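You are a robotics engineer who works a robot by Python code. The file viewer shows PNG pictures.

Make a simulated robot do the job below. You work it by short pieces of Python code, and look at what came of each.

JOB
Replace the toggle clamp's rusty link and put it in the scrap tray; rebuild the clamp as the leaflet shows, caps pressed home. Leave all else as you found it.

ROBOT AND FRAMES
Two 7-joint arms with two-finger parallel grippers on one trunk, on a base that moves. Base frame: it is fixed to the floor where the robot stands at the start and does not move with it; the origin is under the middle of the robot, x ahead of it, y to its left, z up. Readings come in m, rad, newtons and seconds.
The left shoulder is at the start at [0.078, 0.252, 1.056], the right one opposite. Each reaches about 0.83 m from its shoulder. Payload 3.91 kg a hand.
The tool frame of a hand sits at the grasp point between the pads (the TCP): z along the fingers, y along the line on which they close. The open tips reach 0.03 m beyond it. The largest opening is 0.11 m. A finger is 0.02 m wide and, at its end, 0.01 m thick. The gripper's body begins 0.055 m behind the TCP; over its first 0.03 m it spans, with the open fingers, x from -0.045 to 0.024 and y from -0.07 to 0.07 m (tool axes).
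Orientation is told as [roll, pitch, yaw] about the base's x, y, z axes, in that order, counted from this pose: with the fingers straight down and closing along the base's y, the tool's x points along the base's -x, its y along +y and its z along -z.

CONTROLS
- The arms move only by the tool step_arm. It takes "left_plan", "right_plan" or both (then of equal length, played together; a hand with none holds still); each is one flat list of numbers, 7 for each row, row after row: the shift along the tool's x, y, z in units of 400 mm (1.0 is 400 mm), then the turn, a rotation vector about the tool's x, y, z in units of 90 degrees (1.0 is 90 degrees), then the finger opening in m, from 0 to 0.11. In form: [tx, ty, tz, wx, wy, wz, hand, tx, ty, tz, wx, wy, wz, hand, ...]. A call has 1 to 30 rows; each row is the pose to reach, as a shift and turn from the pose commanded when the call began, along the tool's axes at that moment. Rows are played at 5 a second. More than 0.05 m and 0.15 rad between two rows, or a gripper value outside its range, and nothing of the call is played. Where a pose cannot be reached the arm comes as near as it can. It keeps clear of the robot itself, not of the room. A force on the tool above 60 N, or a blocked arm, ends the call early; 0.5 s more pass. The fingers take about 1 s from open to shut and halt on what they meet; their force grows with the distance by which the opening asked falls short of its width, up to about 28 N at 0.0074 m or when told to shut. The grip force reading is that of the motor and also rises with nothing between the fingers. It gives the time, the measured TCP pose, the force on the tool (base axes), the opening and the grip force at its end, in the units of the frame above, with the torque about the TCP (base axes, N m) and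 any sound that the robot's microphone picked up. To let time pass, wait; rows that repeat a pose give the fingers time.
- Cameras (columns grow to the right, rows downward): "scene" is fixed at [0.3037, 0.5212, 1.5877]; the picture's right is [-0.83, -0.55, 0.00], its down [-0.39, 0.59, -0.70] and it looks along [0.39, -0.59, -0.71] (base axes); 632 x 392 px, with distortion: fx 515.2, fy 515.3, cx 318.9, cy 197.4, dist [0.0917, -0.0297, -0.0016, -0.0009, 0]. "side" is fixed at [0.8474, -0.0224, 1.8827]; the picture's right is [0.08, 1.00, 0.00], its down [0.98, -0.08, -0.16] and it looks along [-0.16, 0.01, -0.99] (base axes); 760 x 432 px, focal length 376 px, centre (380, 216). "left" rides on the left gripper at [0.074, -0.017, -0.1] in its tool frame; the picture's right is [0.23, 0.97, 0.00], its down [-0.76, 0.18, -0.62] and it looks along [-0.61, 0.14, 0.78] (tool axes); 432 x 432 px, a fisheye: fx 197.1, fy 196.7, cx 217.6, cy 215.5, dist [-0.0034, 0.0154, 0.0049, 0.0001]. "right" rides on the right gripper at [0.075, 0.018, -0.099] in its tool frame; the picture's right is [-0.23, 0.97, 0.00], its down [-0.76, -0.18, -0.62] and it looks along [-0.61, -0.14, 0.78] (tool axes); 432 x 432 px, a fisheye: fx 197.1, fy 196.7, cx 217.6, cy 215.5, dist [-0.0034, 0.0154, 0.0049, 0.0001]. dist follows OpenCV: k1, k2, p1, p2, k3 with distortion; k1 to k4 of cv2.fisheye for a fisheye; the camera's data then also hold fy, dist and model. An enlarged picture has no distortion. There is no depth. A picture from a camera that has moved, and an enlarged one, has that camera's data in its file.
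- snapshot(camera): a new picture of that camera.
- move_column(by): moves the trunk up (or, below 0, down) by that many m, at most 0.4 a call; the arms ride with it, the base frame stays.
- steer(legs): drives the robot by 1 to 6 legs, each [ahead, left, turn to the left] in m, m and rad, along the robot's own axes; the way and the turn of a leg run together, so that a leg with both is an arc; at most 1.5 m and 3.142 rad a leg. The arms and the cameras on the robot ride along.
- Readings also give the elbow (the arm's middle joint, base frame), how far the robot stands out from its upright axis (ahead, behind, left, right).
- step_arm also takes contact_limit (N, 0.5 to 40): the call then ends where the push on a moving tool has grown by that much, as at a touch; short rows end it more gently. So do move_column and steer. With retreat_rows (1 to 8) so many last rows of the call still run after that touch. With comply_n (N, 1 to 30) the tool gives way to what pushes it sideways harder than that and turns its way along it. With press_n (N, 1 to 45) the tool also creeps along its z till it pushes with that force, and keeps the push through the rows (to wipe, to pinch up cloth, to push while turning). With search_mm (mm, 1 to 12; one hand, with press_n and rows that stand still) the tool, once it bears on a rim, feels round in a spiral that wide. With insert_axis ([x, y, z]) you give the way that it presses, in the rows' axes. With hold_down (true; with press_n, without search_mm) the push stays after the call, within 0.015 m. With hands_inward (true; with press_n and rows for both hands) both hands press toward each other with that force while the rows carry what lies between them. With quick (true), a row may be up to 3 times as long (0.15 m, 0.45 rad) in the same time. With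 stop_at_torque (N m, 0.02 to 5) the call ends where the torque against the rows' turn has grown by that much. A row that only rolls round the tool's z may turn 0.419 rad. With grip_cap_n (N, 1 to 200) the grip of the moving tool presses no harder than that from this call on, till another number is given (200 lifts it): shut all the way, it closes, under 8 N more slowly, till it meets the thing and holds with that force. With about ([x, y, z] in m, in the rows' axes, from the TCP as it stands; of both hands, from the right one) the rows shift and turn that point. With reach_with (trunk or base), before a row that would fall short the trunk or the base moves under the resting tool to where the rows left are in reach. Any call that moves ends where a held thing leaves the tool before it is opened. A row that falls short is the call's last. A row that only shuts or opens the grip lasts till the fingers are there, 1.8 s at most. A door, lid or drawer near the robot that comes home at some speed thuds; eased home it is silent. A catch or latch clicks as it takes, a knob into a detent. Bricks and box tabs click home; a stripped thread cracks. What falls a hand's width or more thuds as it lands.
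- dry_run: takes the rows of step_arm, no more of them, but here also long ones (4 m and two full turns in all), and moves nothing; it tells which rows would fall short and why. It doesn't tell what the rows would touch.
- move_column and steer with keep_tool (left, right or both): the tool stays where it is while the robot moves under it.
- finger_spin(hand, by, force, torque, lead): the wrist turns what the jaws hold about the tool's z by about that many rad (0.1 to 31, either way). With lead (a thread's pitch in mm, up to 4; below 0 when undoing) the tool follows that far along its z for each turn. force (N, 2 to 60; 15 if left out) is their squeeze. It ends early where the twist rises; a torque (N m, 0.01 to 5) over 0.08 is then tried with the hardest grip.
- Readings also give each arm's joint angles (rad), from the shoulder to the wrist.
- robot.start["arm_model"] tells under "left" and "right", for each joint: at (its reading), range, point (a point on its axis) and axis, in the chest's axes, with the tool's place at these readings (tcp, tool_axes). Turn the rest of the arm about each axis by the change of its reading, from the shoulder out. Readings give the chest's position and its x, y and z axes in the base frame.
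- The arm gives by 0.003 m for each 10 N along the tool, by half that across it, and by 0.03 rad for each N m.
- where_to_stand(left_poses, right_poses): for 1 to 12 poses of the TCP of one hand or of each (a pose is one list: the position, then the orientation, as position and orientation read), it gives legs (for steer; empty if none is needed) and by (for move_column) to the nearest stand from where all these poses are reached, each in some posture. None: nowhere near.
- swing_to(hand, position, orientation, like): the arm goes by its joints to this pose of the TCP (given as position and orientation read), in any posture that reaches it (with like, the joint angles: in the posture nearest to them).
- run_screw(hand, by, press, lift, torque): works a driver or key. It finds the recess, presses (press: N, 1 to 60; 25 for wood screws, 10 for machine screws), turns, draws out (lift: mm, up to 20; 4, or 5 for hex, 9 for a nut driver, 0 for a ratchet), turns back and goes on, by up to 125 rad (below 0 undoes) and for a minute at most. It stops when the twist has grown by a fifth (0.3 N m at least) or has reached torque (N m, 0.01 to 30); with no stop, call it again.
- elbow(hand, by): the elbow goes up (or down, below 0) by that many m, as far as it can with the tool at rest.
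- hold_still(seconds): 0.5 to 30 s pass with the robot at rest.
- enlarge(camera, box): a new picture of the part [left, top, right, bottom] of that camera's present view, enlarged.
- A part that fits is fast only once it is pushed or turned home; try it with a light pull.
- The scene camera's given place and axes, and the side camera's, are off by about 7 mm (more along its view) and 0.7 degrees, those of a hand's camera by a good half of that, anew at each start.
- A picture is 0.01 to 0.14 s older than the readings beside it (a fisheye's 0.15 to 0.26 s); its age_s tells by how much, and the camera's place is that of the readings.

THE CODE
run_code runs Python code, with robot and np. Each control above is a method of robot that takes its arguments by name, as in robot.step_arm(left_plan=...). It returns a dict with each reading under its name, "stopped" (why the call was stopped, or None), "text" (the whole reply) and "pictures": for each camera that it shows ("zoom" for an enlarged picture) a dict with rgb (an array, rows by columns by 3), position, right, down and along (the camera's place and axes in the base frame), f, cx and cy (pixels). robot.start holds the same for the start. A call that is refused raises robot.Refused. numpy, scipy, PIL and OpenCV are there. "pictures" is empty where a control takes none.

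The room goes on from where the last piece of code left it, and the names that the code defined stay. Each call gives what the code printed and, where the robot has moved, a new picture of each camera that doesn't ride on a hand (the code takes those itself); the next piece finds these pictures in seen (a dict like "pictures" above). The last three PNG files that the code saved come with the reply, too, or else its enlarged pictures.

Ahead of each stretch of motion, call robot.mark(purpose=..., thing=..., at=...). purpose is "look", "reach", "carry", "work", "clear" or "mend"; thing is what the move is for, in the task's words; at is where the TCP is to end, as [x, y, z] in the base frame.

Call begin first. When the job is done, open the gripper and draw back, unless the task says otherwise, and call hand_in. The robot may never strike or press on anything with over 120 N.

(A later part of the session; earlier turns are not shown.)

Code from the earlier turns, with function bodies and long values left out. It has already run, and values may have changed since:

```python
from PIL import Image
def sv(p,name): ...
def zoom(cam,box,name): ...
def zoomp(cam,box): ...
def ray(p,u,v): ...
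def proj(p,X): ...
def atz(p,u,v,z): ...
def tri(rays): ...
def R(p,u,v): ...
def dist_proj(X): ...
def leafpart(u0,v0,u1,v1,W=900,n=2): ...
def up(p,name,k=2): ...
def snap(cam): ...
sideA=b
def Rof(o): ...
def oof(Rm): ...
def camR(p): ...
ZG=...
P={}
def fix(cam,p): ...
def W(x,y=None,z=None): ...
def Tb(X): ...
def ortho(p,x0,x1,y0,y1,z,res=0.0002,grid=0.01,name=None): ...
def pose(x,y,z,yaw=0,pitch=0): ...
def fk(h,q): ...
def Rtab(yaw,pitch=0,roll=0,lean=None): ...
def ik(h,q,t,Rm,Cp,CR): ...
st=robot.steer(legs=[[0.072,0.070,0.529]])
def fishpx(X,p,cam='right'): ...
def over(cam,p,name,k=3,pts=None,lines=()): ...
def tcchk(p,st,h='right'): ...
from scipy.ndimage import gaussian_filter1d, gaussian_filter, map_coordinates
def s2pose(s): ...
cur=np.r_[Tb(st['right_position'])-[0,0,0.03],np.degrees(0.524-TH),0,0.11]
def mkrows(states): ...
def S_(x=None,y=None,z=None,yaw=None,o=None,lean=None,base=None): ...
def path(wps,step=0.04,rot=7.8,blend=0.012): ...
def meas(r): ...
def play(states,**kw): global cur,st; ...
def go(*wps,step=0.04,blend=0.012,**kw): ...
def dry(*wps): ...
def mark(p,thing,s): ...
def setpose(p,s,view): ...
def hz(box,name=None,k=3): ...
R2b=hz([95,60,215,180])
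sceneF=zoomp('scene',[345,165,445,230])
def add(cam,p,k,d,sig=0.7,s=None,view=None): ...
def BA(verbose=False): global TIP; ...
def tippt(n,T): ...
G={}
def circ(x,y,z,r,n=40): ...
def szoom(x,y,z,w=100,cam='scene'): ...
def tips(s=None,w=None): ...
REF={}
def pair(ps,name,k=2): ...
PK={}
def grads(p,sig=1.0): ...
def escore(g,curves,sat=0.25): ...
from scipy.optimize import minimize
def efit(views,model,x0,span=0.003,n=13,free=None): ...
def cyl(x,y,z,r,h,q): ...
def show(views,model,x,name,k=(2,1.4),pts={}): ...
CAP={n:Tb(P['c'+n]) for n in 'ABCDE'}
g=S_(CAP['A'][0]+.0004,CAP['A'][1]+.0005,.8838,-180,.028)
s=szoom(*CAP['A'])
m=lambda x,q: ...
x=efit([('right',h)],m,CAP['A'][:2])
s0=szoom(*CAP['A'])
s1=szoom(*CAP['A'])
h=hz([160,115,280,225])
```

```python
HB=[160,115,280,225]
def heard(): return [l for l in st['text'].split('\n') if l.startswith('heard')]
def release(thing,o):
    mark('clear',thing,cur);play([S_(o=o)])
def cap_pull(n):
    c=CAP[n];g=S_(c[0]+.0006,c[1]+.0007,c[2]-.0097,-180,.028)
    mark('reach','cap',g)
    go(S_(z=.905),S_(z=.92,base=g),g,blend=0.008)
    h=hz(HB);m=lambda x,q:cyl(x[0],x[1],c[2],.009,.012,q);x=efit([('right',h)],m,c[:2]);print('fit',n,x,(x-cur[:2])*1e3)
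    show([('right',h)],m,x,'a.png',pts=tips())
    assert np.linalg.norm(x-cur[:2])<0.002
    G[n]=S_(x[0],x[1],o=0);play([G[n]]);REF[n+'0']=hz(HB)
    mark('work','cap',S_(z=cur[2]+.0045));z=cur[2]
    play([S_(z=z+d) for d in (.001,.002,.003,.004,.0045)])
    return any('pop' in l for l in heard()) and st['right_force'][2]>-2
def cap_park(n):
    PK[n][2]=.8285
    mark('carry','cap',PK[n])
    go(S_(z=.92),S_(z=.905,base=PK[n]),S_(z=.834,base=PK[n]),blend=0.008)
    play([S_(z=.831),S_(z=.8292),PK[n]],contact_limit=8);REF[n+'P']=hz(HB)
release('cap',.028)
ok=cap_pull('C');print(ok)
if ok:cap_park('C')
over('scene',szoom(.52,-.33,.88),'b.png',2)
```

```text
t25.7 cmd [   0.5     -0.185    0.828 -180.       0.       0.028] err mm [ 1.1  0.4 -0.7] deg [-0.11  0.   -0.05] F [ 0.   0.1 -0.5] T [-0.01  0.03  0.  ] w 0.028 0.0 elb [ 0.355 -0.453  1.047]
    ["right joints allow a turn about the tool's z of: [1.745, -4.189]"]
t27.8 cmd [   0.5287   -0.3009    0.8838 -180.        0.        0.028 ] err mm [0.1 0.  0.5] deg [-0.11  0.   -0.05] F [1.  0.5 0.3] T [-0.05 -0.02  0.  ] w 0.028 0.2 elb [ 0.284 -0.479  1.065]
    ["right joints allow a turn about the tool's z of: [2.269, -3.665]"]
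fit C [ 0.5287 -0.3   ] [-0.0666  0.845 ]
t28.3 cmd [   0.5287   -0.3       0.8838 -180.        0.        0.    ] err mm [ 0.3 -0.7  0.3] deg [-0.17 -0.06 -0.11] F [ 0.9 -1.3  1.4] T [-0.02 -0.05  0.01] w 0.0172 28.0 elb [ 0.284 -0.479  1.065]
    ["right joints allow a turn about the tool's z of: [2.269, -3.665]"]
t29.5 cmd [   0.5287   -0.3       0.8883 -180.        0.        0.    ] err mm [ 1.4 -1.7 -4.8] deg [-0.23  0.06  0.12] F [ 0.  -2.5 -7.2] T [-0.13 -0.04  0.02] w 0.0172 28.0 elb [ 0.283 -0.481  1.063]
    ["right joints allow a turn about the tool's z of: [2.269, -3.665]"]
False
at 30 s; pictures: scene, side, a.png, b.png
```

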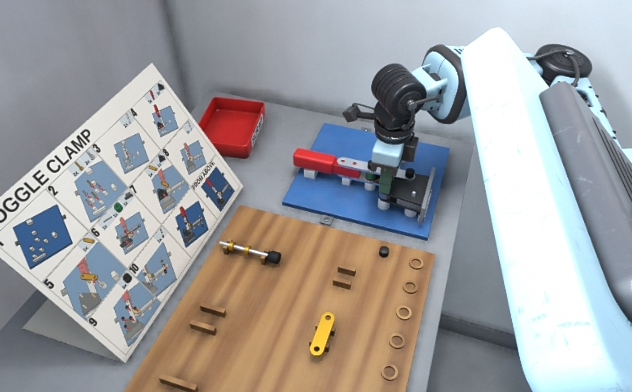

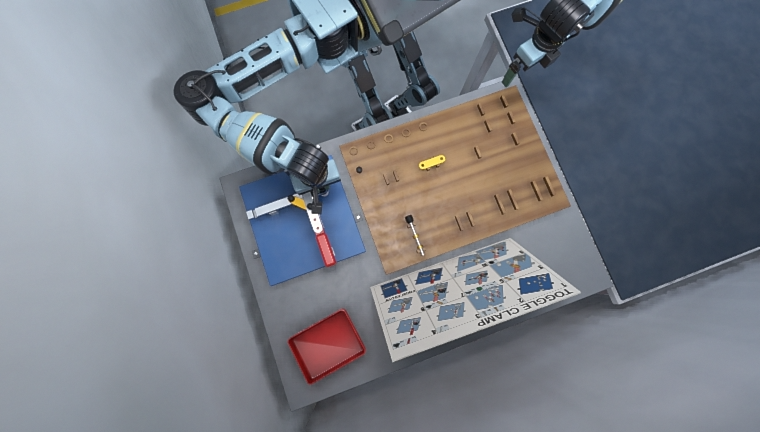

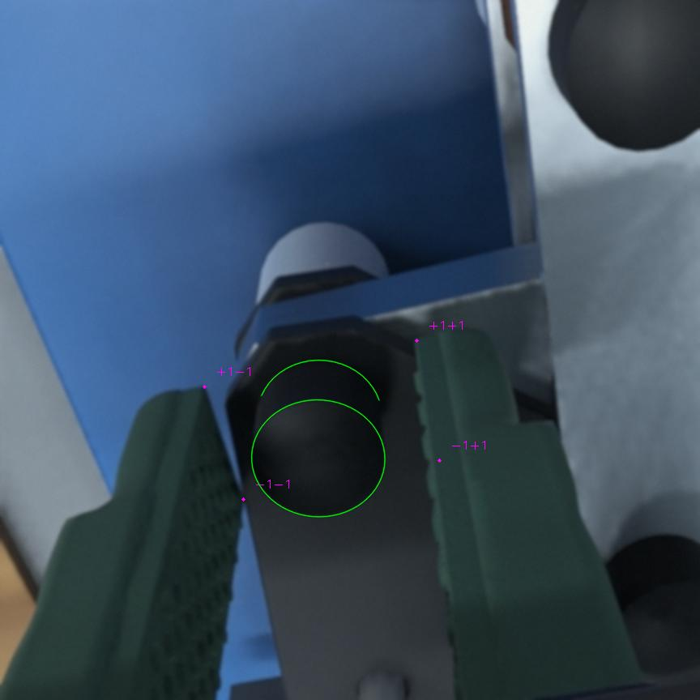

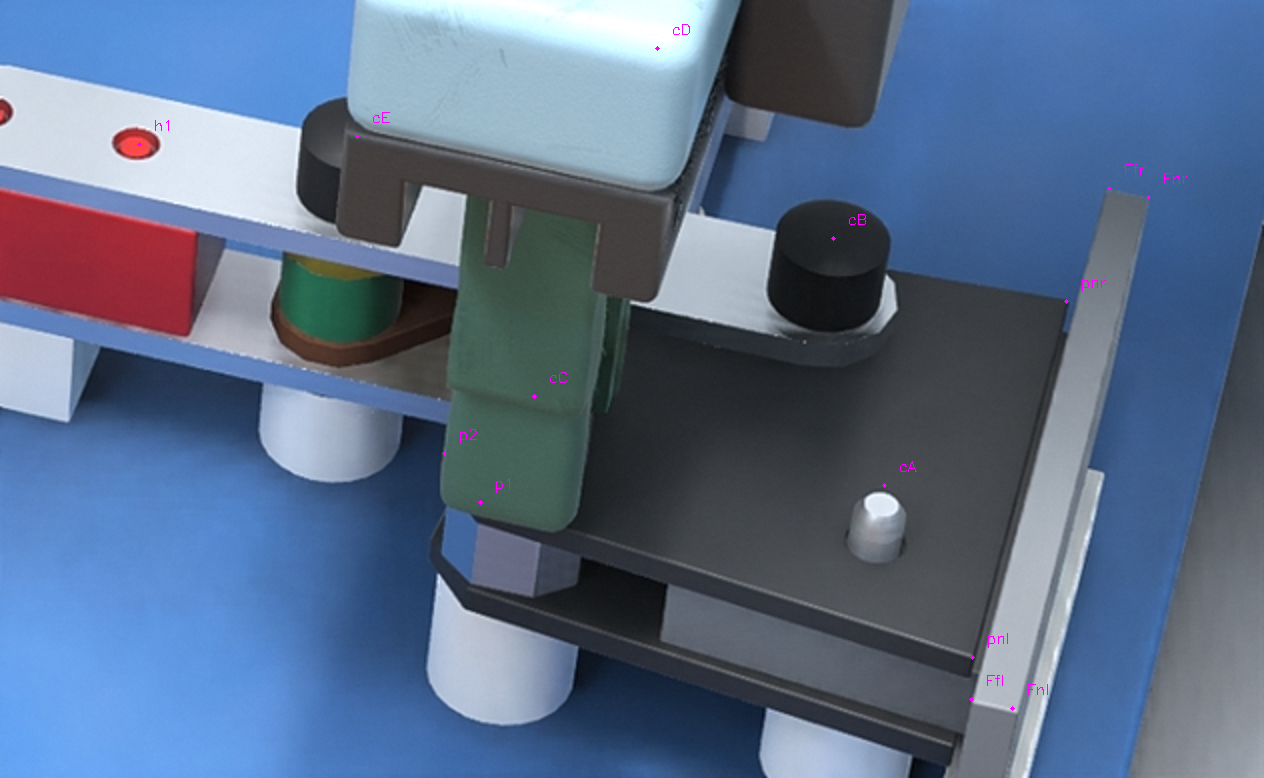

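```python
z=cur[2];play([S_(z=z+d) for d in (.001,.002,.002)])
ok=any('pop' in l for l in heard()) or st['right_force'][2]>-1.5
over('scene',szoom(.52,-.33,.88),'b.png',2)
print(ok)
```

```text
t30.2 cmd [   0.5287   -0.3       0.8903 -180.        0.        0.    ] err mm [ 0.3  0.4 -0. ] deg [ 0.   -0.06  0.  ] F [-0.1 -0.2  0.7] T [-0.02  0.01 -0.04] w 0.0172 28.2 elb [ 0.283 -0.481  1.063]
    ["right joints allow a turn about the tool's z of: [2.269, -3.665]", 'heard: pop']
True
at 30 s; pictures: scene, side, b.png
```

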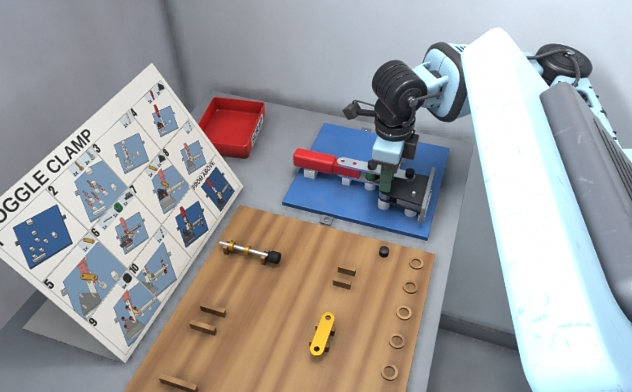

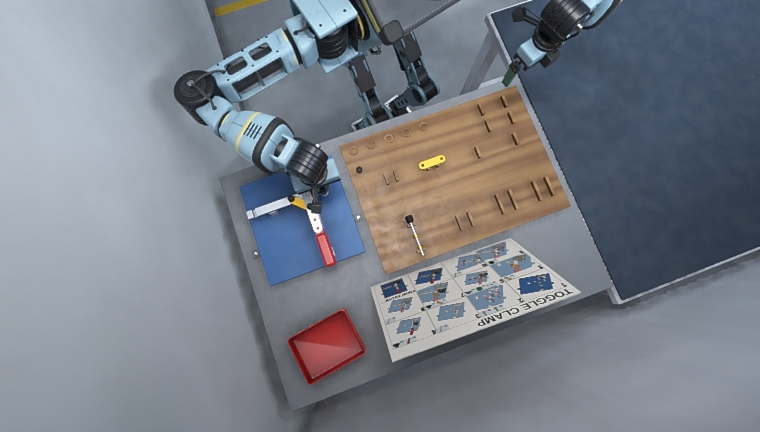

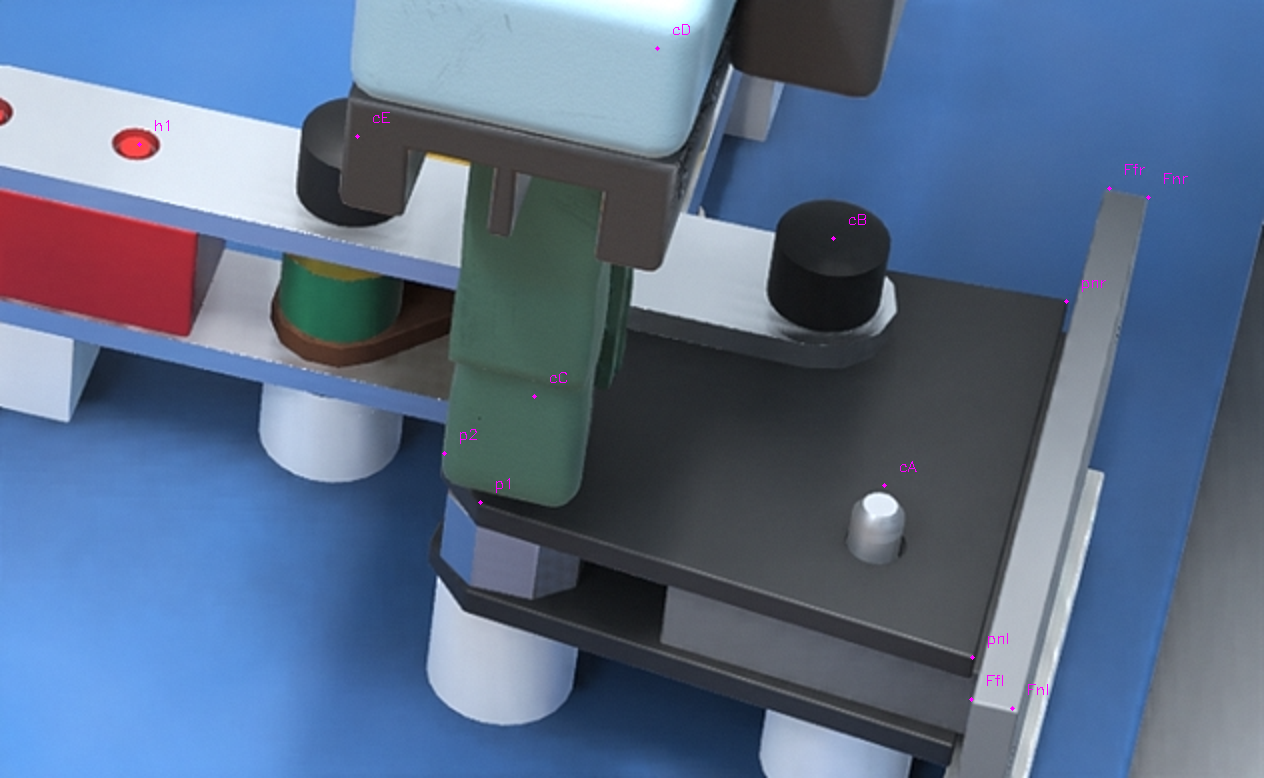

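```python
def cap_pull(n):
    c=CAP[n];g=S_(c[0]+.0006,c[1]+.0008,c[2]-.0097,-180,.028)
    mark('reach','cap',g)
    go(S_(z=.905),S_(z=.92,base=g),g,blend=0.008)
    h=hz(HB);m=lambda x,q:cyl(x[0],x[1],c[2],.009,.012,q);x=efit([('right',h)],m,c[:2]);print('fit',n,x,(x-cur[:2])*1e3)
    assert np.linalg.norm(x-cur[:2])<0.002
    G[n]=S_(x[0],x[1]-.0003,o=0);play([G[n]]);REF[n+'0']=hz(HB)
    mark('work','cap',S_(z=cur[2]+.006));z=cur[2]
    play([S_(z=z+d) for d in (.0015,.003,.004,.0048,.0054,.006)])
    return any('pop' in l for l in heard()) and st['right_force'][2]>-2
for n,xx in zip('DEB',(.57,.605,.64)):PK[n]=S_(xx,-.185,.8285,-180,0)
cap_park('C');release('cap',.028)
ok=cap_pull('D');print(ok)
over('scene',szoom(.52,-.35,.88),'b.png',2)
```

```text
t32.1 cmd [   0.535   -0.185    0.834 -180.       0.       0.   ] err mm [ 0.3  0.4 -1.4] deg [-0.    0.06  0.  ] F [ 0.1  0.1 -0.3] T [ 0.01  0.02 -0.01] w 0.0172 27.7 elb [ 0.373 -0.448  1.047]
    ["right joints allow a turn about the tool's z of: [1.745, -4.014]"]
t32.9 cmd [   0.535    -0.185     0.8285 -180.        0.        0.    ] err mm [ 0.4 -0.6 -1. ] deg [-0.11  0.06  0.  ] F [-0.1 -0.6 -0.1] T [ 0.03 -0.02 -0.01] w 0.0172 28.1 elb [ 0.373 -0.445  1.048]
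    ["right joints allow a turn about the tool's z of: [1.745, -4.014]"]
t33.5 cmd [   0.535    -0.185     0.8285 -180.        0.        0.028 ] err mm [ 0.5 -0.5 -2.2] deg [-0.11  0.06  0.  ] F [0.  0.4 0.1] T [-0.02 -0.01 -0.01] w 0.0283 0.0 elb [ 0.373 -0.445  1.048]
    ["right joints allow a turn about the tool's z of: [1.745, -4.014]"]
t35.9 cmd [   0.5288   -0.3874    0.8838 -180.        0.        0.028 ] err mm [ 1.   0.6 -0.6] deg [-0.11  0.06  0.  ] F [ 0.1 -0.3 -0.2] T [ 0.    0.01 -0.01] w 0.0283 0.1 elb [ 0.242 -0.485  1.068]
    ["right joints allow a turn about the tool's z of: [2.443, -3.316]"]
fit D [ 0.5289 -0.3882] [ 0.1757 -0.8089]
t36.5 cmd [   0.5289   -0.3885    0.8838 -180.        0.        0.    ] err mm [ 1.2  1.3 -0.5] deg [-0.    0.06  0.  ] F [-0.1  1.3  0.4] T [0.03 0.   0.01] w 0.0168 27.6 elb [ 0.242 -0.485  1.068]
    ["right joints allow a turn about the tool's z of: [2.443, -3.316]"]
t37.8 cmd [   0.5289   -0.3885    0.8898 -180.        0.        0.    ] err mm [ 1.2 -0.5 -1.6] deg [-0.11  0.06  0.  ] F [-1.1  0.2 -0.6] T [0.01 0.01 0.01] w 0.0168 28.0 elb [ 0.242 -0.491  1.067]
    ["right joints allow a turn about the tool's z of: [2.443, -3.316]", 'heard: pop']
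True
at 38 s; pictures: scene, side, b.png
```

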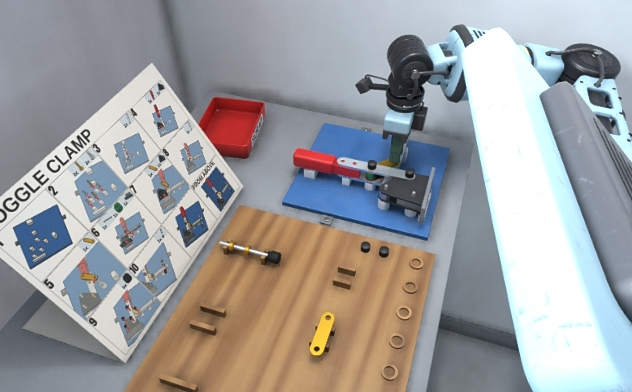

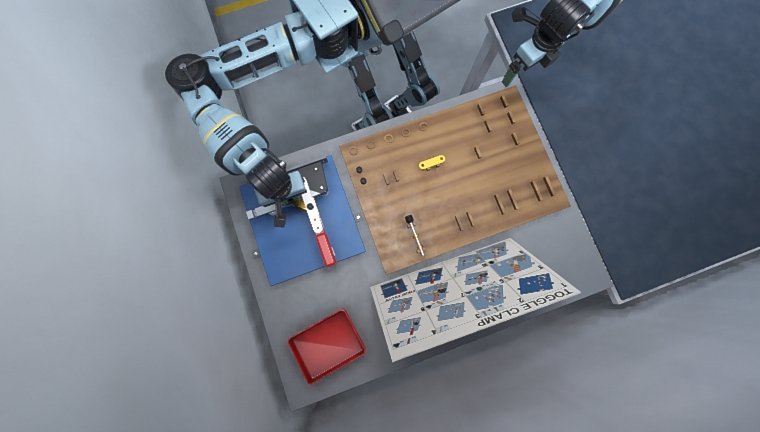

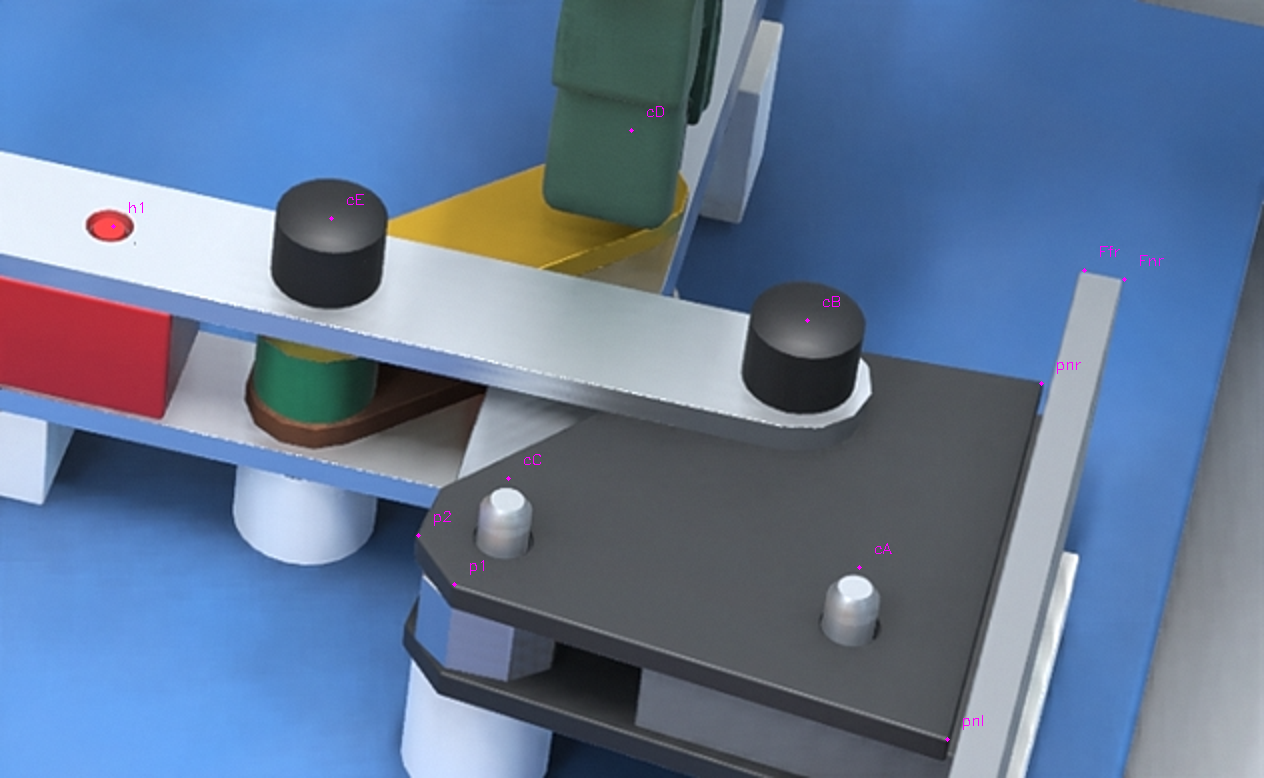

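```python
cap_park('D');release('cap',.028)
ok=cap_pull('E');print(ok)
over('scene',szoom(.55,-.35,.88),'a.png',2)
if ok:
    cap_park('E');release('cap',.028)
    ok=cap_pull('B');print(ok)
    over('scene',szoom(.54,-.35,.88),'a.png',2)
```

```text
t40.4 cmd [   0.57    -0.185    0.834 -180.       0.       0.   ] err mm [ 0.   1.7 -1.5] deg [-0.11  0.06  0.  ] F [-0.7 -0.5  0.1] T [-0.01  0.01  0.02] w 0.0168 27.6 elb [ 0.392 -0.439  1.042]
    ["right joints allow a turn about the tool's z of: [1.92, -4.014]"]
t41.3 cmd [   0.57     -0.185     0.8285 -180.        0.        0.    ] err mm [-0.5 -0.1 -2. ] deg [-0.11  0.06  0.  ] F [ 0.3  0.6 -0.7] T [ 0.04 -0.02  0.02] w 0.0168 27.6 elb [ 0.391 -0.437  1.041]
    ["right joints allow a turn about the tool's z of: [1.92, -4.014]"]
t41.9 cmd [   0.57     -0.185     0.8285 -180.        0.        0.028 ] err mm [-0.4 -0.1 -2.1] deg [-0.11  0.06  0.  ] F [ 0.   0.1 -1.2] T [-0.    0.06  0.02] w 0.0282 0.1 elb [ 0.391 -0.437  1.041]
    ["right joints allow a turn about the tool's z of: [1.92, -4.014]"]
t44.2 cmd [   0.5686   -0.3453    0.8888 -180.        0.        0.028 ] err mm [ 0.5 -1.  -1.2] deg [-0.06  0.23  0.  ] F [-0.1  0.1 -0.3] T [0.01 0.01 0.01] w 0.0282 0.0 elb [ 0.296 -0.478  1.064]
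    ["right joints allow a turn about the tool's z of: [2.443, -3.491]"]
fit E [ 0.5684 -0.3443] [-0.2748  0.9265]
t44.8 cmd [   0.5684   -0.3446    0.8888 -180.        0.        0.    ] err mm [-0.1 -1.9 -0.6] deg [-0.06  0.11  0.  ] F [-0.2 -0.1  0. ] T [-0.03 -0.01 -0.03] w 0.0169 27.9 elb [ 0.296 -0.478  1.064]
    ["right joints allow a turn about the tool's z of: [2.443, -3.491]"]
t46.5 cmd [   0.5684   -0.3446    0.8948 -180.        0.        0.    ] err mm [ 0.4  0.3 -0.4] deg [-0.06  0.11  0.  ] F [ 0.3 -0.3  0.1] T [ 0.01  0.01 -0.02] w 0.0169 27.8 elb [ 0.296 -0.479  1.067]
    ["right joints allow a turn about the tool's z of: [2.443, -3.491]", 'heard: pop']
True
t48.8 cmd [   0.605   -0.185    0.834 -180.       0.       0.   ] err mm [-0.5 -0.6 -1.7] deg [-0.06  0.23  0.  ] F [ 0.7 -0.3 -0.9] T [0.   0.01 0.02] w 0.0169 28.3 elb [ 0.41  -0.424  1.041]
    ["right joints allow a turn about the tool's z of: [1.92, -3.84]"]
t49.5 cmd [   0.605    -0.185     0.8285 -180.        0.        0.    ] err mm [-0.2 -0.2 -1.4] deg [-0.06  0.23  0.  ] F [ 0.6 -0.6  0.5] T [-0.01  0.    0.01] w 0.0169 28.0 elb [ 0.408 -0.424  1.038]
    ["right joints allow a turn about the tool's z of: [1.92, -3.84]"]
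t50.5 cmd [   0.605    -0.185     0.8285 -180.        0.        0.028 ] err mm [-0.3 -0.1 -1.3] deg [-0.06  0.23  0.  ] F [ 0.2 -1.  -0.2] T [0.01 0.02 0.01] w 0.0282 0.1 elb [ 0.408 -0.424  1.038]
    ["right joints allow a turn about the tool's z of: [1.92, -3.84]"]
t53.1 cmd [   0.4918   -0.3458    0.8887 -180.        0.        0.028 ] err mm [ 0.5 -0.5 -1. ] deg [-0.06  0.11  0.  ] F [ 0.2 -0.1  0. ] T [ 0.01 -0.03 -0.02] w 0.0282 0.0 elb [ 0.222 -0.489  1.069]
    ["right joints allow a turn about the tool's z of: [2.443, -3.491]"]
fit B [ 0.4918 -0.3452] [-0.0171  0.6499]
t53.7 cmd [   0.4918   -0.3455    0.8887 -180.        0.        0.    ] err mm [ 0.6 -0.7 -1.1] deg [-0.06  0.11  0.  ] F [ 0.2 -0.4  0.7] T [ 0.01 -0.04 -0.06] w 0.0171 28.0 elb [ 0.222 -0.489  1.069]
    ["right joints allow a turn about the tool's z of: [2.443, -3.491]"]
t55.2 cmd [   0.4918   -0.3455    0.8947 -180.        0.        0.    ] err mm [ 0.7 -0.2 -1.2] deg [-0.06  0.11  0.  ] F [ 0.3 -0.4  0.2] T [-0.03 -0.   -0.05] w 0.0171 28.0 elb [ 0.223 -0.488  1.068]
    ["right joints allow a turn about the tool's z of: [2.443, -3.491]", 'heard: pop']
True
at 55 s; pictures: scene, side, a.png
```

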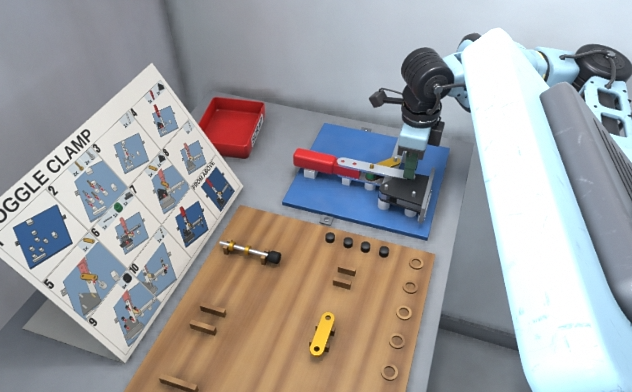

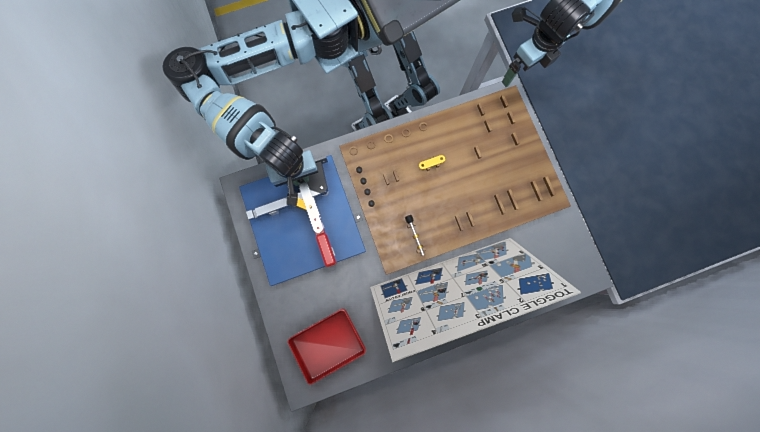

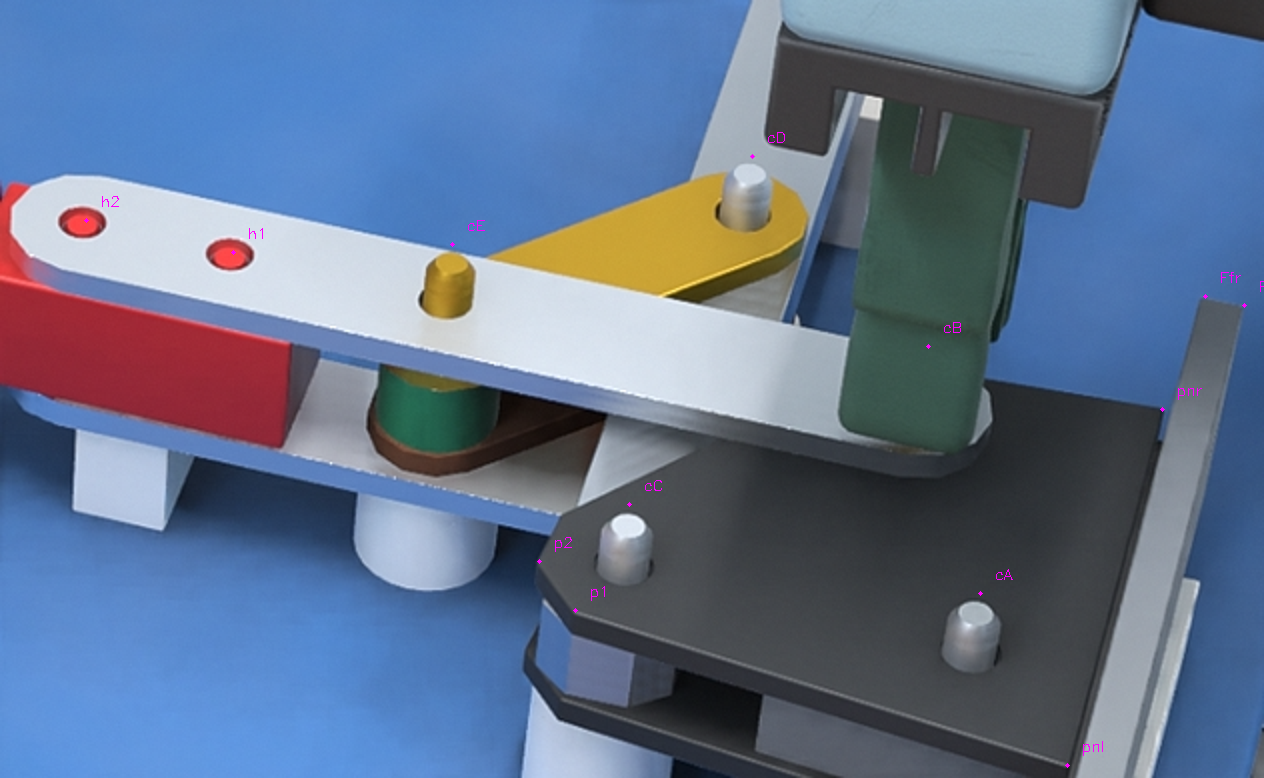

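```python
cap_park('B');release('cap',.028)
sA=szoom(.55,-.35,.88,110);dA=szoom(.55,-.36,.88,130,'side')
g=S_(.5605,-.3453,.8812,-180,.036)
mark('reach','upper strap',g)
go(S_(z=.905),S_(z=.92,base=g),S_(z=.886,base=g),blend=0.008)
play([S_(z=.883),g],contact_limit=8)
R5a=hz([140,70,300,230]);print(over('right',R5a,'a.png',3,pts={**P,**tips()}))
s=szoom(.56,-.345,.885);print(over('scene',s,'b.png',2,pts=tips()))
over('side',dA,'c.png',2)
```

```text
t57.7 cmd [   0.64    -0.185    0.834 -180.       0.       0.   ] err mm [-0.8 -0.4 -2.3] deg [-0.06 -0.    0.06] F [-0.1  0.8 -0.7] T [-0.04 -0.02  0.01] w 0.0171 27.8 elb [ 0.432 -0.409  1.036]
    ["right joints allow a turn about the tool's z of: [2.094, -3.84]"]
t58.6 cmd [   0.64     -0.185     0.8285 -180.        0.        0.    ] err mm [-0.5 -0.8 -1.5] deg [-0.17  0.11  0.  ] F [ 0.8 -0.3 -0.1] T [-0.   -0.04  0.  ] w 0.0171 28.1 elb [ 0.428 -0.409  1.032]
    ["right joints allow a turn about the tool's z of: [2.094, -3.84]"]
t59.2 cmd [   0.64     -0.185     0.8285 -180.        0.        0.028 ] err mm [-0.6 -0.7 -1.6] deg [-0.17  0.11  0.  ] F [-0.2  0.1 -0.9] T [-0.03 -0.06  0.01] w 0.0283 0.0 elb [ 0.428 -0.409  1.032]
    ["right joints allow a turn about the tool's z of: [2.094, -3.84]"]
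t61.6 cmd [   0.5605   -0.3453    0.886  -180.        0.        0.036 ] err mm [-0.2 -1.4 -1.7] deg [ 0.06 -0.   -0.05] F [ 0.5 -0.4  0.2] T [-0.01  0.   -0.04] w 0.0344 0.2 elb [ 0.285 -0.479  1.064]
    ["right joints allow a turn about the tool's z of: [2.443, -3.491]"]
t62.3 cmd [   0.5605   -0.3453    0.8812 -180.        0.        0.036 ] err mm [ 0.2 -0.3 -0.2] deg [ 0.11 -0.06 -0.05] F [1.  0.  0.8] T [-0.03 -0.01  0.  ] w 0.0344 0.1 elb [ 0.285 -0.479  1.064]
    ["right joints allow a turn about the tool's z of: [2.443, -3.491]"]
{'cC': (349, 1284), 'cD': (1016, 1169), 'cE': (602, 974), 'h1': (520, 578), 'h2': (433, 250), 'p1': (271, 1214), 'p2': (309, 1159), '+1+1': (751, 853), '+1-1': (444, 920), '-1+1': (777, 997), '-1-1': (491, 1054)}
{'+1+1': (586, 283), '+1-1': (530, 426), '-1+1': (699, 308), '-1-1': (645, 452)}
at 62 s; pictures: scene, side, a.png, b.png, c.png
```

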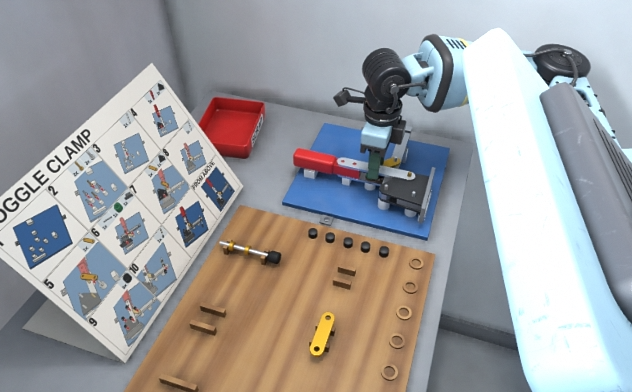

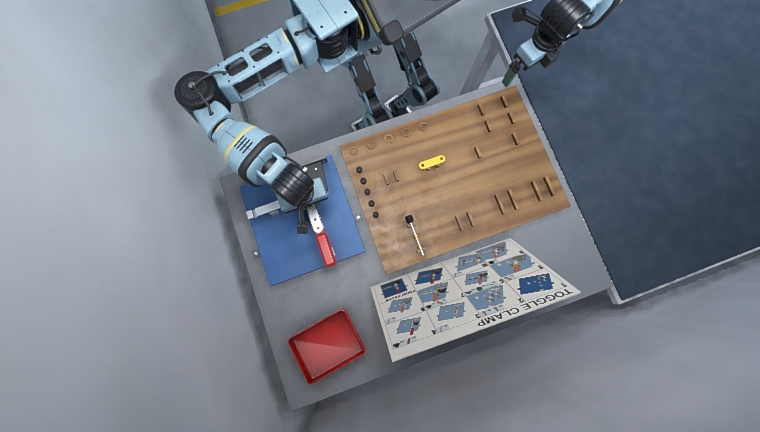

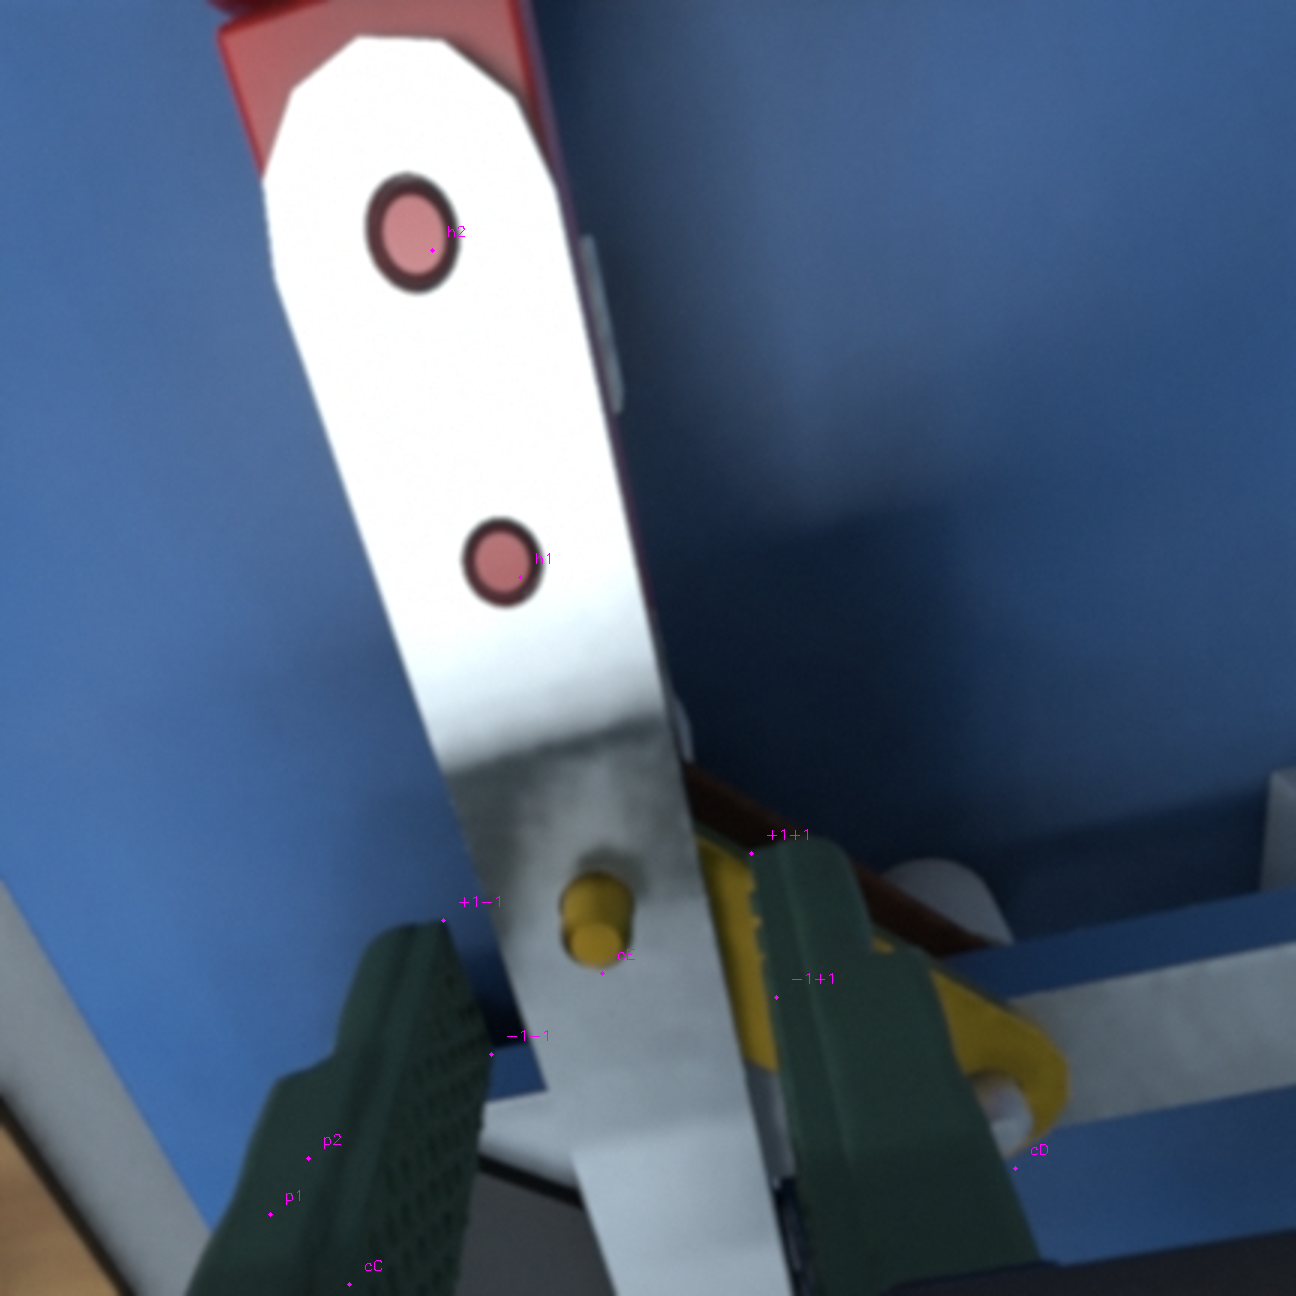

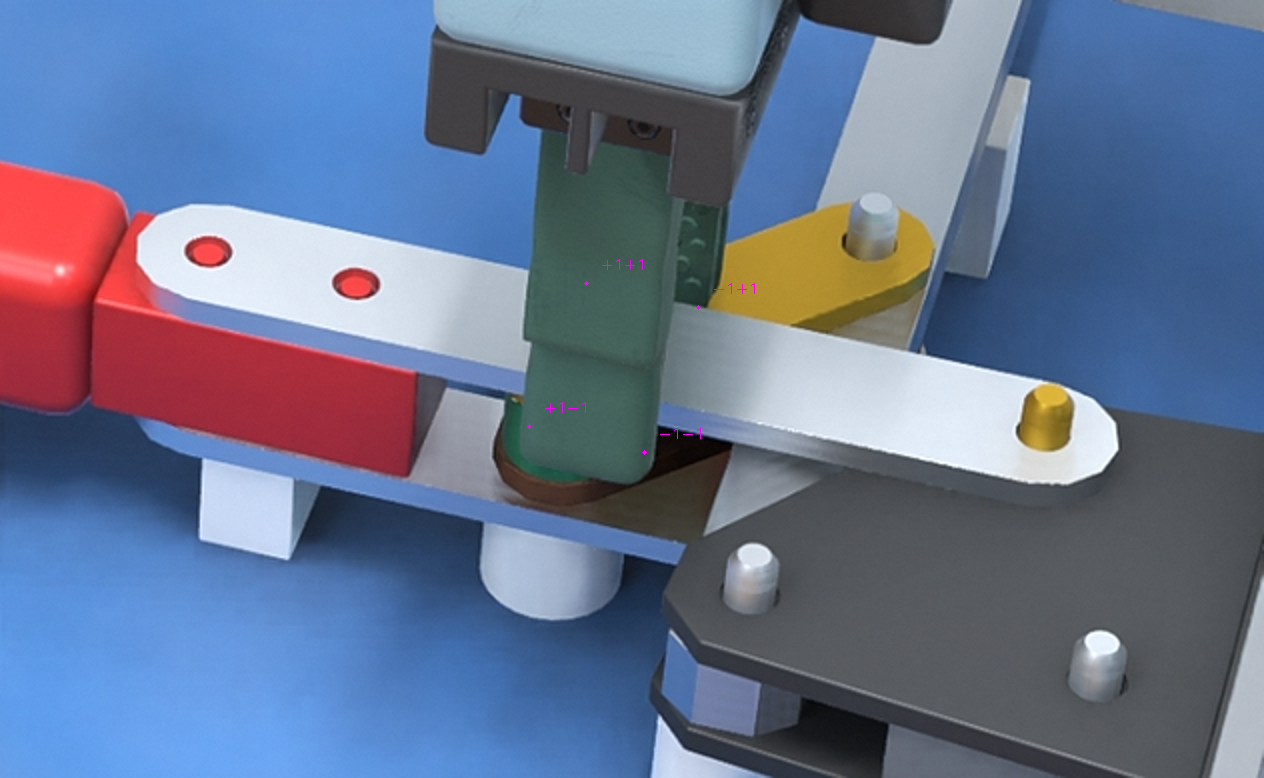

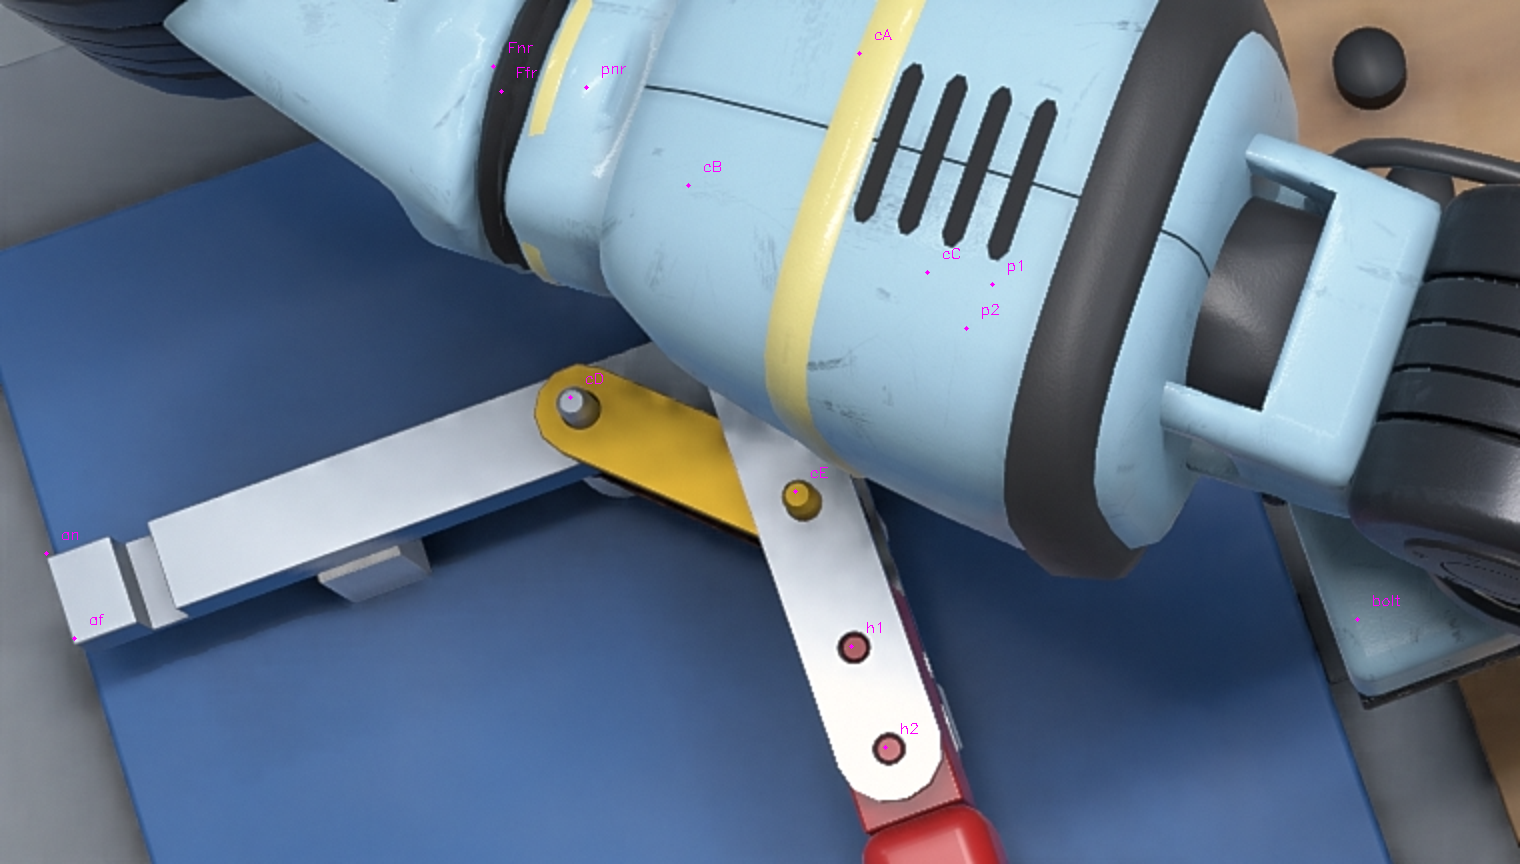

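```python
add('right',R5a,3,dict(h1b=(502,562),h2b=(412,233),pE=(595,944)))
add('scene',s,2,dict(h1b=(355,284),h2b=(208,251),pD=(875,205),pB=(1049,394),pC=(754,555),pA=(1100,642)))
add('side',dA,2,dict(h1b=(853,647),h2b=(889,749),pE=(798,494),pD=(572,402)))
ZG['h']+=['h1b','h2b'];ZG['pl']=['pA','pC','pD'];ZG['ph']=['pB','pE'];ZG['a']+=['s1','s2','s3','s4']
BA(True);print()
def at(cam,p,U,V,z,k=3): return Tb(atz(fix(cam,p),U/k,V/k,z))
zs=P['h1b'][2]
for uv in [(412,233),(502,562),(597,915),(275,280),(556,190),(613,1290),(790,1290),(442,770),(680,760)]:print(uv,at('right',R5a,*uv,zs))
```

```text
view 0 [ 0.3  0.1 -0.3] [ 0.2 -0.6  0.3]
view 1 [ 0.1  0.1 -0.8] [0.8 0.1 0.8]
view 2 [-0.  -0.7 -0.4] [-0.7 -0.3  0.3]
view 40 [-0.1 -1.1 -0.6] [-1.4 -0.7  1.2]
view 5 [-0.  -0.1  0. ] [-0.1  0.  -0. ]
view preleft [-1.3 -1.6  0.9] [-0.5  0.2 -1.3]
view preright [-0.5  1.2 -0.3] [-1.2  0.9 -1. ]
rms 3.026690564140403 TIP [0.0094 0.0308] [0.0001 0.0001]
scene [ 0.005   0.0026 -0.0014 -0.0051 -0.0028 -0.0074] [0.0017 0.0015 0.0015 0.0015 0.0017 0.0013]
side [ 0.0038 -0.0023 -0.0016  0.0029  0.0042 -0.003 ] [0.0025 0.0028 0.0015 0.0026 0.0023 0.0012]
left [ 0.0036 -0.0001 -0.0022 -0.0003 -0.0046  0.002 ] [0.0006 0.0008 0.0005 0.0048 0.0034 0.0021]
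right [ 0.0015  0.0064  0.0056 -0.0063 -0.005  -0.0025] [0.0003 0.0004 0.0004 0.0026 0.002  0.0014]
  out 126 tip-1+1_0.0505 scene [ 0.7733 -3.3012]
  out 162 pE right [ 4.084  -0.1138]
  out 165 pD scene [ 0.4025 46.1074]
  out 166 pB scene [ -0.0174 -16.5457]
  out 171 pE side [  7.2967 -19.2887]
  out 172 pD side [-2.1627 14.4202]
Bfl [ 0.7268 -0.2473  0.8294] 0.0007; Bnl [ 0.4287 -0.2479  0.8294] 0.0007; Bnr [ 0.4291 -0.527   0.8294] 0.0007; Ffl [ 0.4526 -0.2625  0.889 ] 0.0006; Ffr [ 0.4527 -0.3817  0.889 ] 0.0006; Fnl [ 0.4464 -0.2626  0.889 ] 0.0006; Fnr [ 0.4463 -0.3816  0.889 ] 0.0006; Wfl [0.8061 0.3512 0.8239] 0.0007; Wfr [ 0.8069 -0.2153  0.8239] 0.0007; Wnl [0.4079 0.3515 0.8239] 0.0007; Wnr [ 0.4084 -0.2169  0.8239] 0.0007; af [ 0.5391 -0.5163  0.8749] 0.0007; an [ 0.5176 -0.5166  0.8749] 0.0007; bolt [ 0.6277 -0.235   0.8248] 0.0012; bolt2 [ 0.6282 -0.538   0.8248] 0.0012; cA [ 0.4734 -0.3     0.892 ] 0.0006; cB [ 0.4916 -0.3467  0.8969] 0.0006; cC [ 0.5285 -0.3017  0.892 ] 0.0006; cD [ 0.5285 -0.3883  0.892 ] 0.0006; cE [ 0.5684 -0.3462  0.897 ] 0.0006; g1 [0.7419 0.0277 0.8418] 0.001; g2 [0.742  0.0624 0.8418] 0.001; g3 [0.7318 0.1569 0.8418] 0.001; h1 [ 0.6042 -0.3468  0.884 ] 0.0006; h1b [ 0.6049 -0.3465  0.884 ] 0.0006; h2 [ 0.6292 -0.3467  0.884 ] 0.0006; h2b [ 0.6299 -0.3464  0.884 ] 0.0006; k1l [ 0.7025 -0.0938  0.8437] 0.0009; k1r [ 0.7023 -0.1106  0.8437] 0.0009; k2l [ 0.7774 -0.0939  0.8437] 0.0009; k2r [ 0.7774 -0.1102  0.8437] 0.0009; n1 [ 0.5526 -0.0113  0.8459] 0.0007; n2 [0.5526 0.0467 0.8459] 0.0007; p1 [ 0.5328 -0.2892  0.8793] 0.0006; p2 [ 0.5408 -0.2982  0.8792] 0.0006; pA [ 0.4751 -0.3194  0.8691] 0.0238; pB [ 0.4954 -0.379   0.8688] 0.0152; pC [ 0.5311 -0.3211  0.8691] 0.0238; pD [ 0.5277 -0.3939  0.8692] 0.0238; pE [ 0.557  -0.3444  0.8688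] 0.0152; pnl [ 0.4545 -0.2809  0.8793] 0.0006; pnr [ 0.455  -0.3639  0.8793] 0.0006; r1 [ 0.4376 -0.1821  0.8285] 0.0007; r2 [ 0.4376 -0.1274  0.8285] 0.0007; r3 [ 0.4376 -0.0725  0.8285] 0.0007; r4 [ 0.4375 -0.0175  0.8285] 0.0007; r5 [0.4375 0.0376 0.8285] 0.0007; s1 [ 0.5391 -0.4921  0.875 ] 0.0007; s2 [ 0.5391 -0.5014  0.8749] 0.0007; s3 [ 0.5176 -0.4921  0.875 ] 0.0007; s4 [ 0.5176 -0.5014  0.8749] 0.0007; 
(412, 233) [ 0.6299 -0.3451  0.884 ]
(502, 562) [ 0.6049 -0.3452  0.884 ]
(597, 915) [ 0.5678 -0.3452  0.884 ]
(275, 280) [ 0.6296 -0.3329  0.884 ]
(556, 190) [ 0.6298 -0.3573  0.884 ]
(613, 1290) [ 0.5109 -0.3334  0.884 ]
(790, 1290) [ 0.5052 -0.3581  0.884 ]
(442, 770) [ 0.5874 -0.3334  0.884 ]
(680, 760) [ 0.5828 -0.3579  0.884 ]
at 62 s; pictures: none, as the robot has not moved
```

```python
for n in 'ABCDE':P['p'+n]=P['c'+n]-[0,0,.004]
BA();print({n:Tb(P[n]) for n in ('pA','pB','pC','pD','pE','h1b','h2b','p1','af','Wnr','n1','cA','Bnr')})
```

```text
view 0 [ 0.5  0.1 -0.2] [ 0.2 -1.   0.4]
view 1 [0.3 0.3 0.1] [ 0.9 -0.2  0.8]
view 2 [-0.2 -0.2 -0.2] [-0.2  0.1  0.1]
view 40 [-0.2 -0.3  0.2] [-0.3  0.3  0.2]
view 5 [-0.2 -0.   0.1] [0.  0.3 0. ]
view preleft [-0.7 -1.5  1.3] [-0.9 -0.1 -1.2]
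view preright [0.1 1.7 0.1] [-1.6  0.9 -0.7]
rms 0.5373603505968039 TIP [0.0094 0.0309] [0.0001 0.0001]
scene [ 0.0051  0.0042 -0.001  -0.0028 -0.0031 -0.0072] [0.0017 0.0015 0.0015 0.0015 0.0017 0.0013]
side [ 0.0049 -0.0022 -0.0012  0.0031  0.0033 -0.0027] [0.0024 0.0027 0.0014 0.0026 0.0023 0.0012]
left [ 0.0038 -0.0001 -0.0024 -0.0005 -0.0054  0.0017] [0.0006 0.0008 0.0005 0.0048 0.0034 0.0021]
right [ 0.0015  0.0063  0.0051 -0.0079 -0.0055 -0.0022] [0.0003 0.0004 0.0004 0.0026 0.002  0.0014]
  out 126 tip-1+1_0.0505 scene [ 0.4419 -2.8085]
{'pA': array([ 0.4741, -0.2999,  0.8887]), 'pB': array([ 0.4924, -0.3483,  0.8925]), 'pC': array([ 0.5286, -0.3015,  0.8887]), 'pD': array([ 0.5289, -0.3885,  0.8887]), 'pE': array([ 0.5681, -0.3457,  0.8925]), 'h1b': array([ 0.605 , -0.3458,  0.8857]), 'h2b': array([ 0.6298, -0.3456,  0.8857]), 'p1': array([ 0.5331, -0.2889,  0.8807]), 'af': array([ 0.5393, -0.5157,  0.8765]), 'Wnr': array([ 0.4088, -0.2166,  0.8253]), 'n1': array([ 0.5529, -0.0113,  0.8469]), 'cA': array([ 0.4737, -0.2996,  0.8933]), 'Bnr': array([ 0.4295, -0.5263,  0.831 ])}
at 62 s; pictures: none, as the robot has not moved
```

```python
HW=[140,70,300,230]
G['strap']=S_(y=-.3455,yaw=-179.7,o=0);play([G['strap']]);REF['strap0']=hz(HW)
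PK['strap']=S_(.68,-.045,.8258,-179.7,0)
mark('carry','upper strap',PK['strap'])
go(S_(z=.899),step=0.012,contact_limit=7)
REF['strap1']=hz(HW);s=szoom(.55,-.345,.885,110)
pair([REF['strap0'],REF['strap1']],'a.png',1.6);over('scene',s,'b.png',2)
```

```text
t62.9 cmd [   0.5605   -0.3455    0.8812 -179.7       0.        0.    ] err mm [-0.  -0.4 -0.2] deg [-0.17  0.06  0.11] F [-0.6 -0.7  3.9] T [-0.03 -0.01 -0.03] w 0.0237 28.2 elb [ 0.285 -0.479  1.064]
    ["right joints allow a turn about the tool's z of: [2.443, -3.491]"]
t64.3 cmd [   0.5605   -0.3455    0.899  -179.7       0.        0.    ] err mm [ 1.3 -0.6 -0.3] deg [-0.06 -0.    0.16] F [ 0.2 -0.1 -1.3] T [ 0.04  0.02 -0.02] w 0.0237 28.2 elb [ 0.289 -0.481  1.065]
    ["right joints allow a turn about the tool's z of: [2.443, -3.491]"]
at 64 s; pictures: scene, side, a.png, b.png
```

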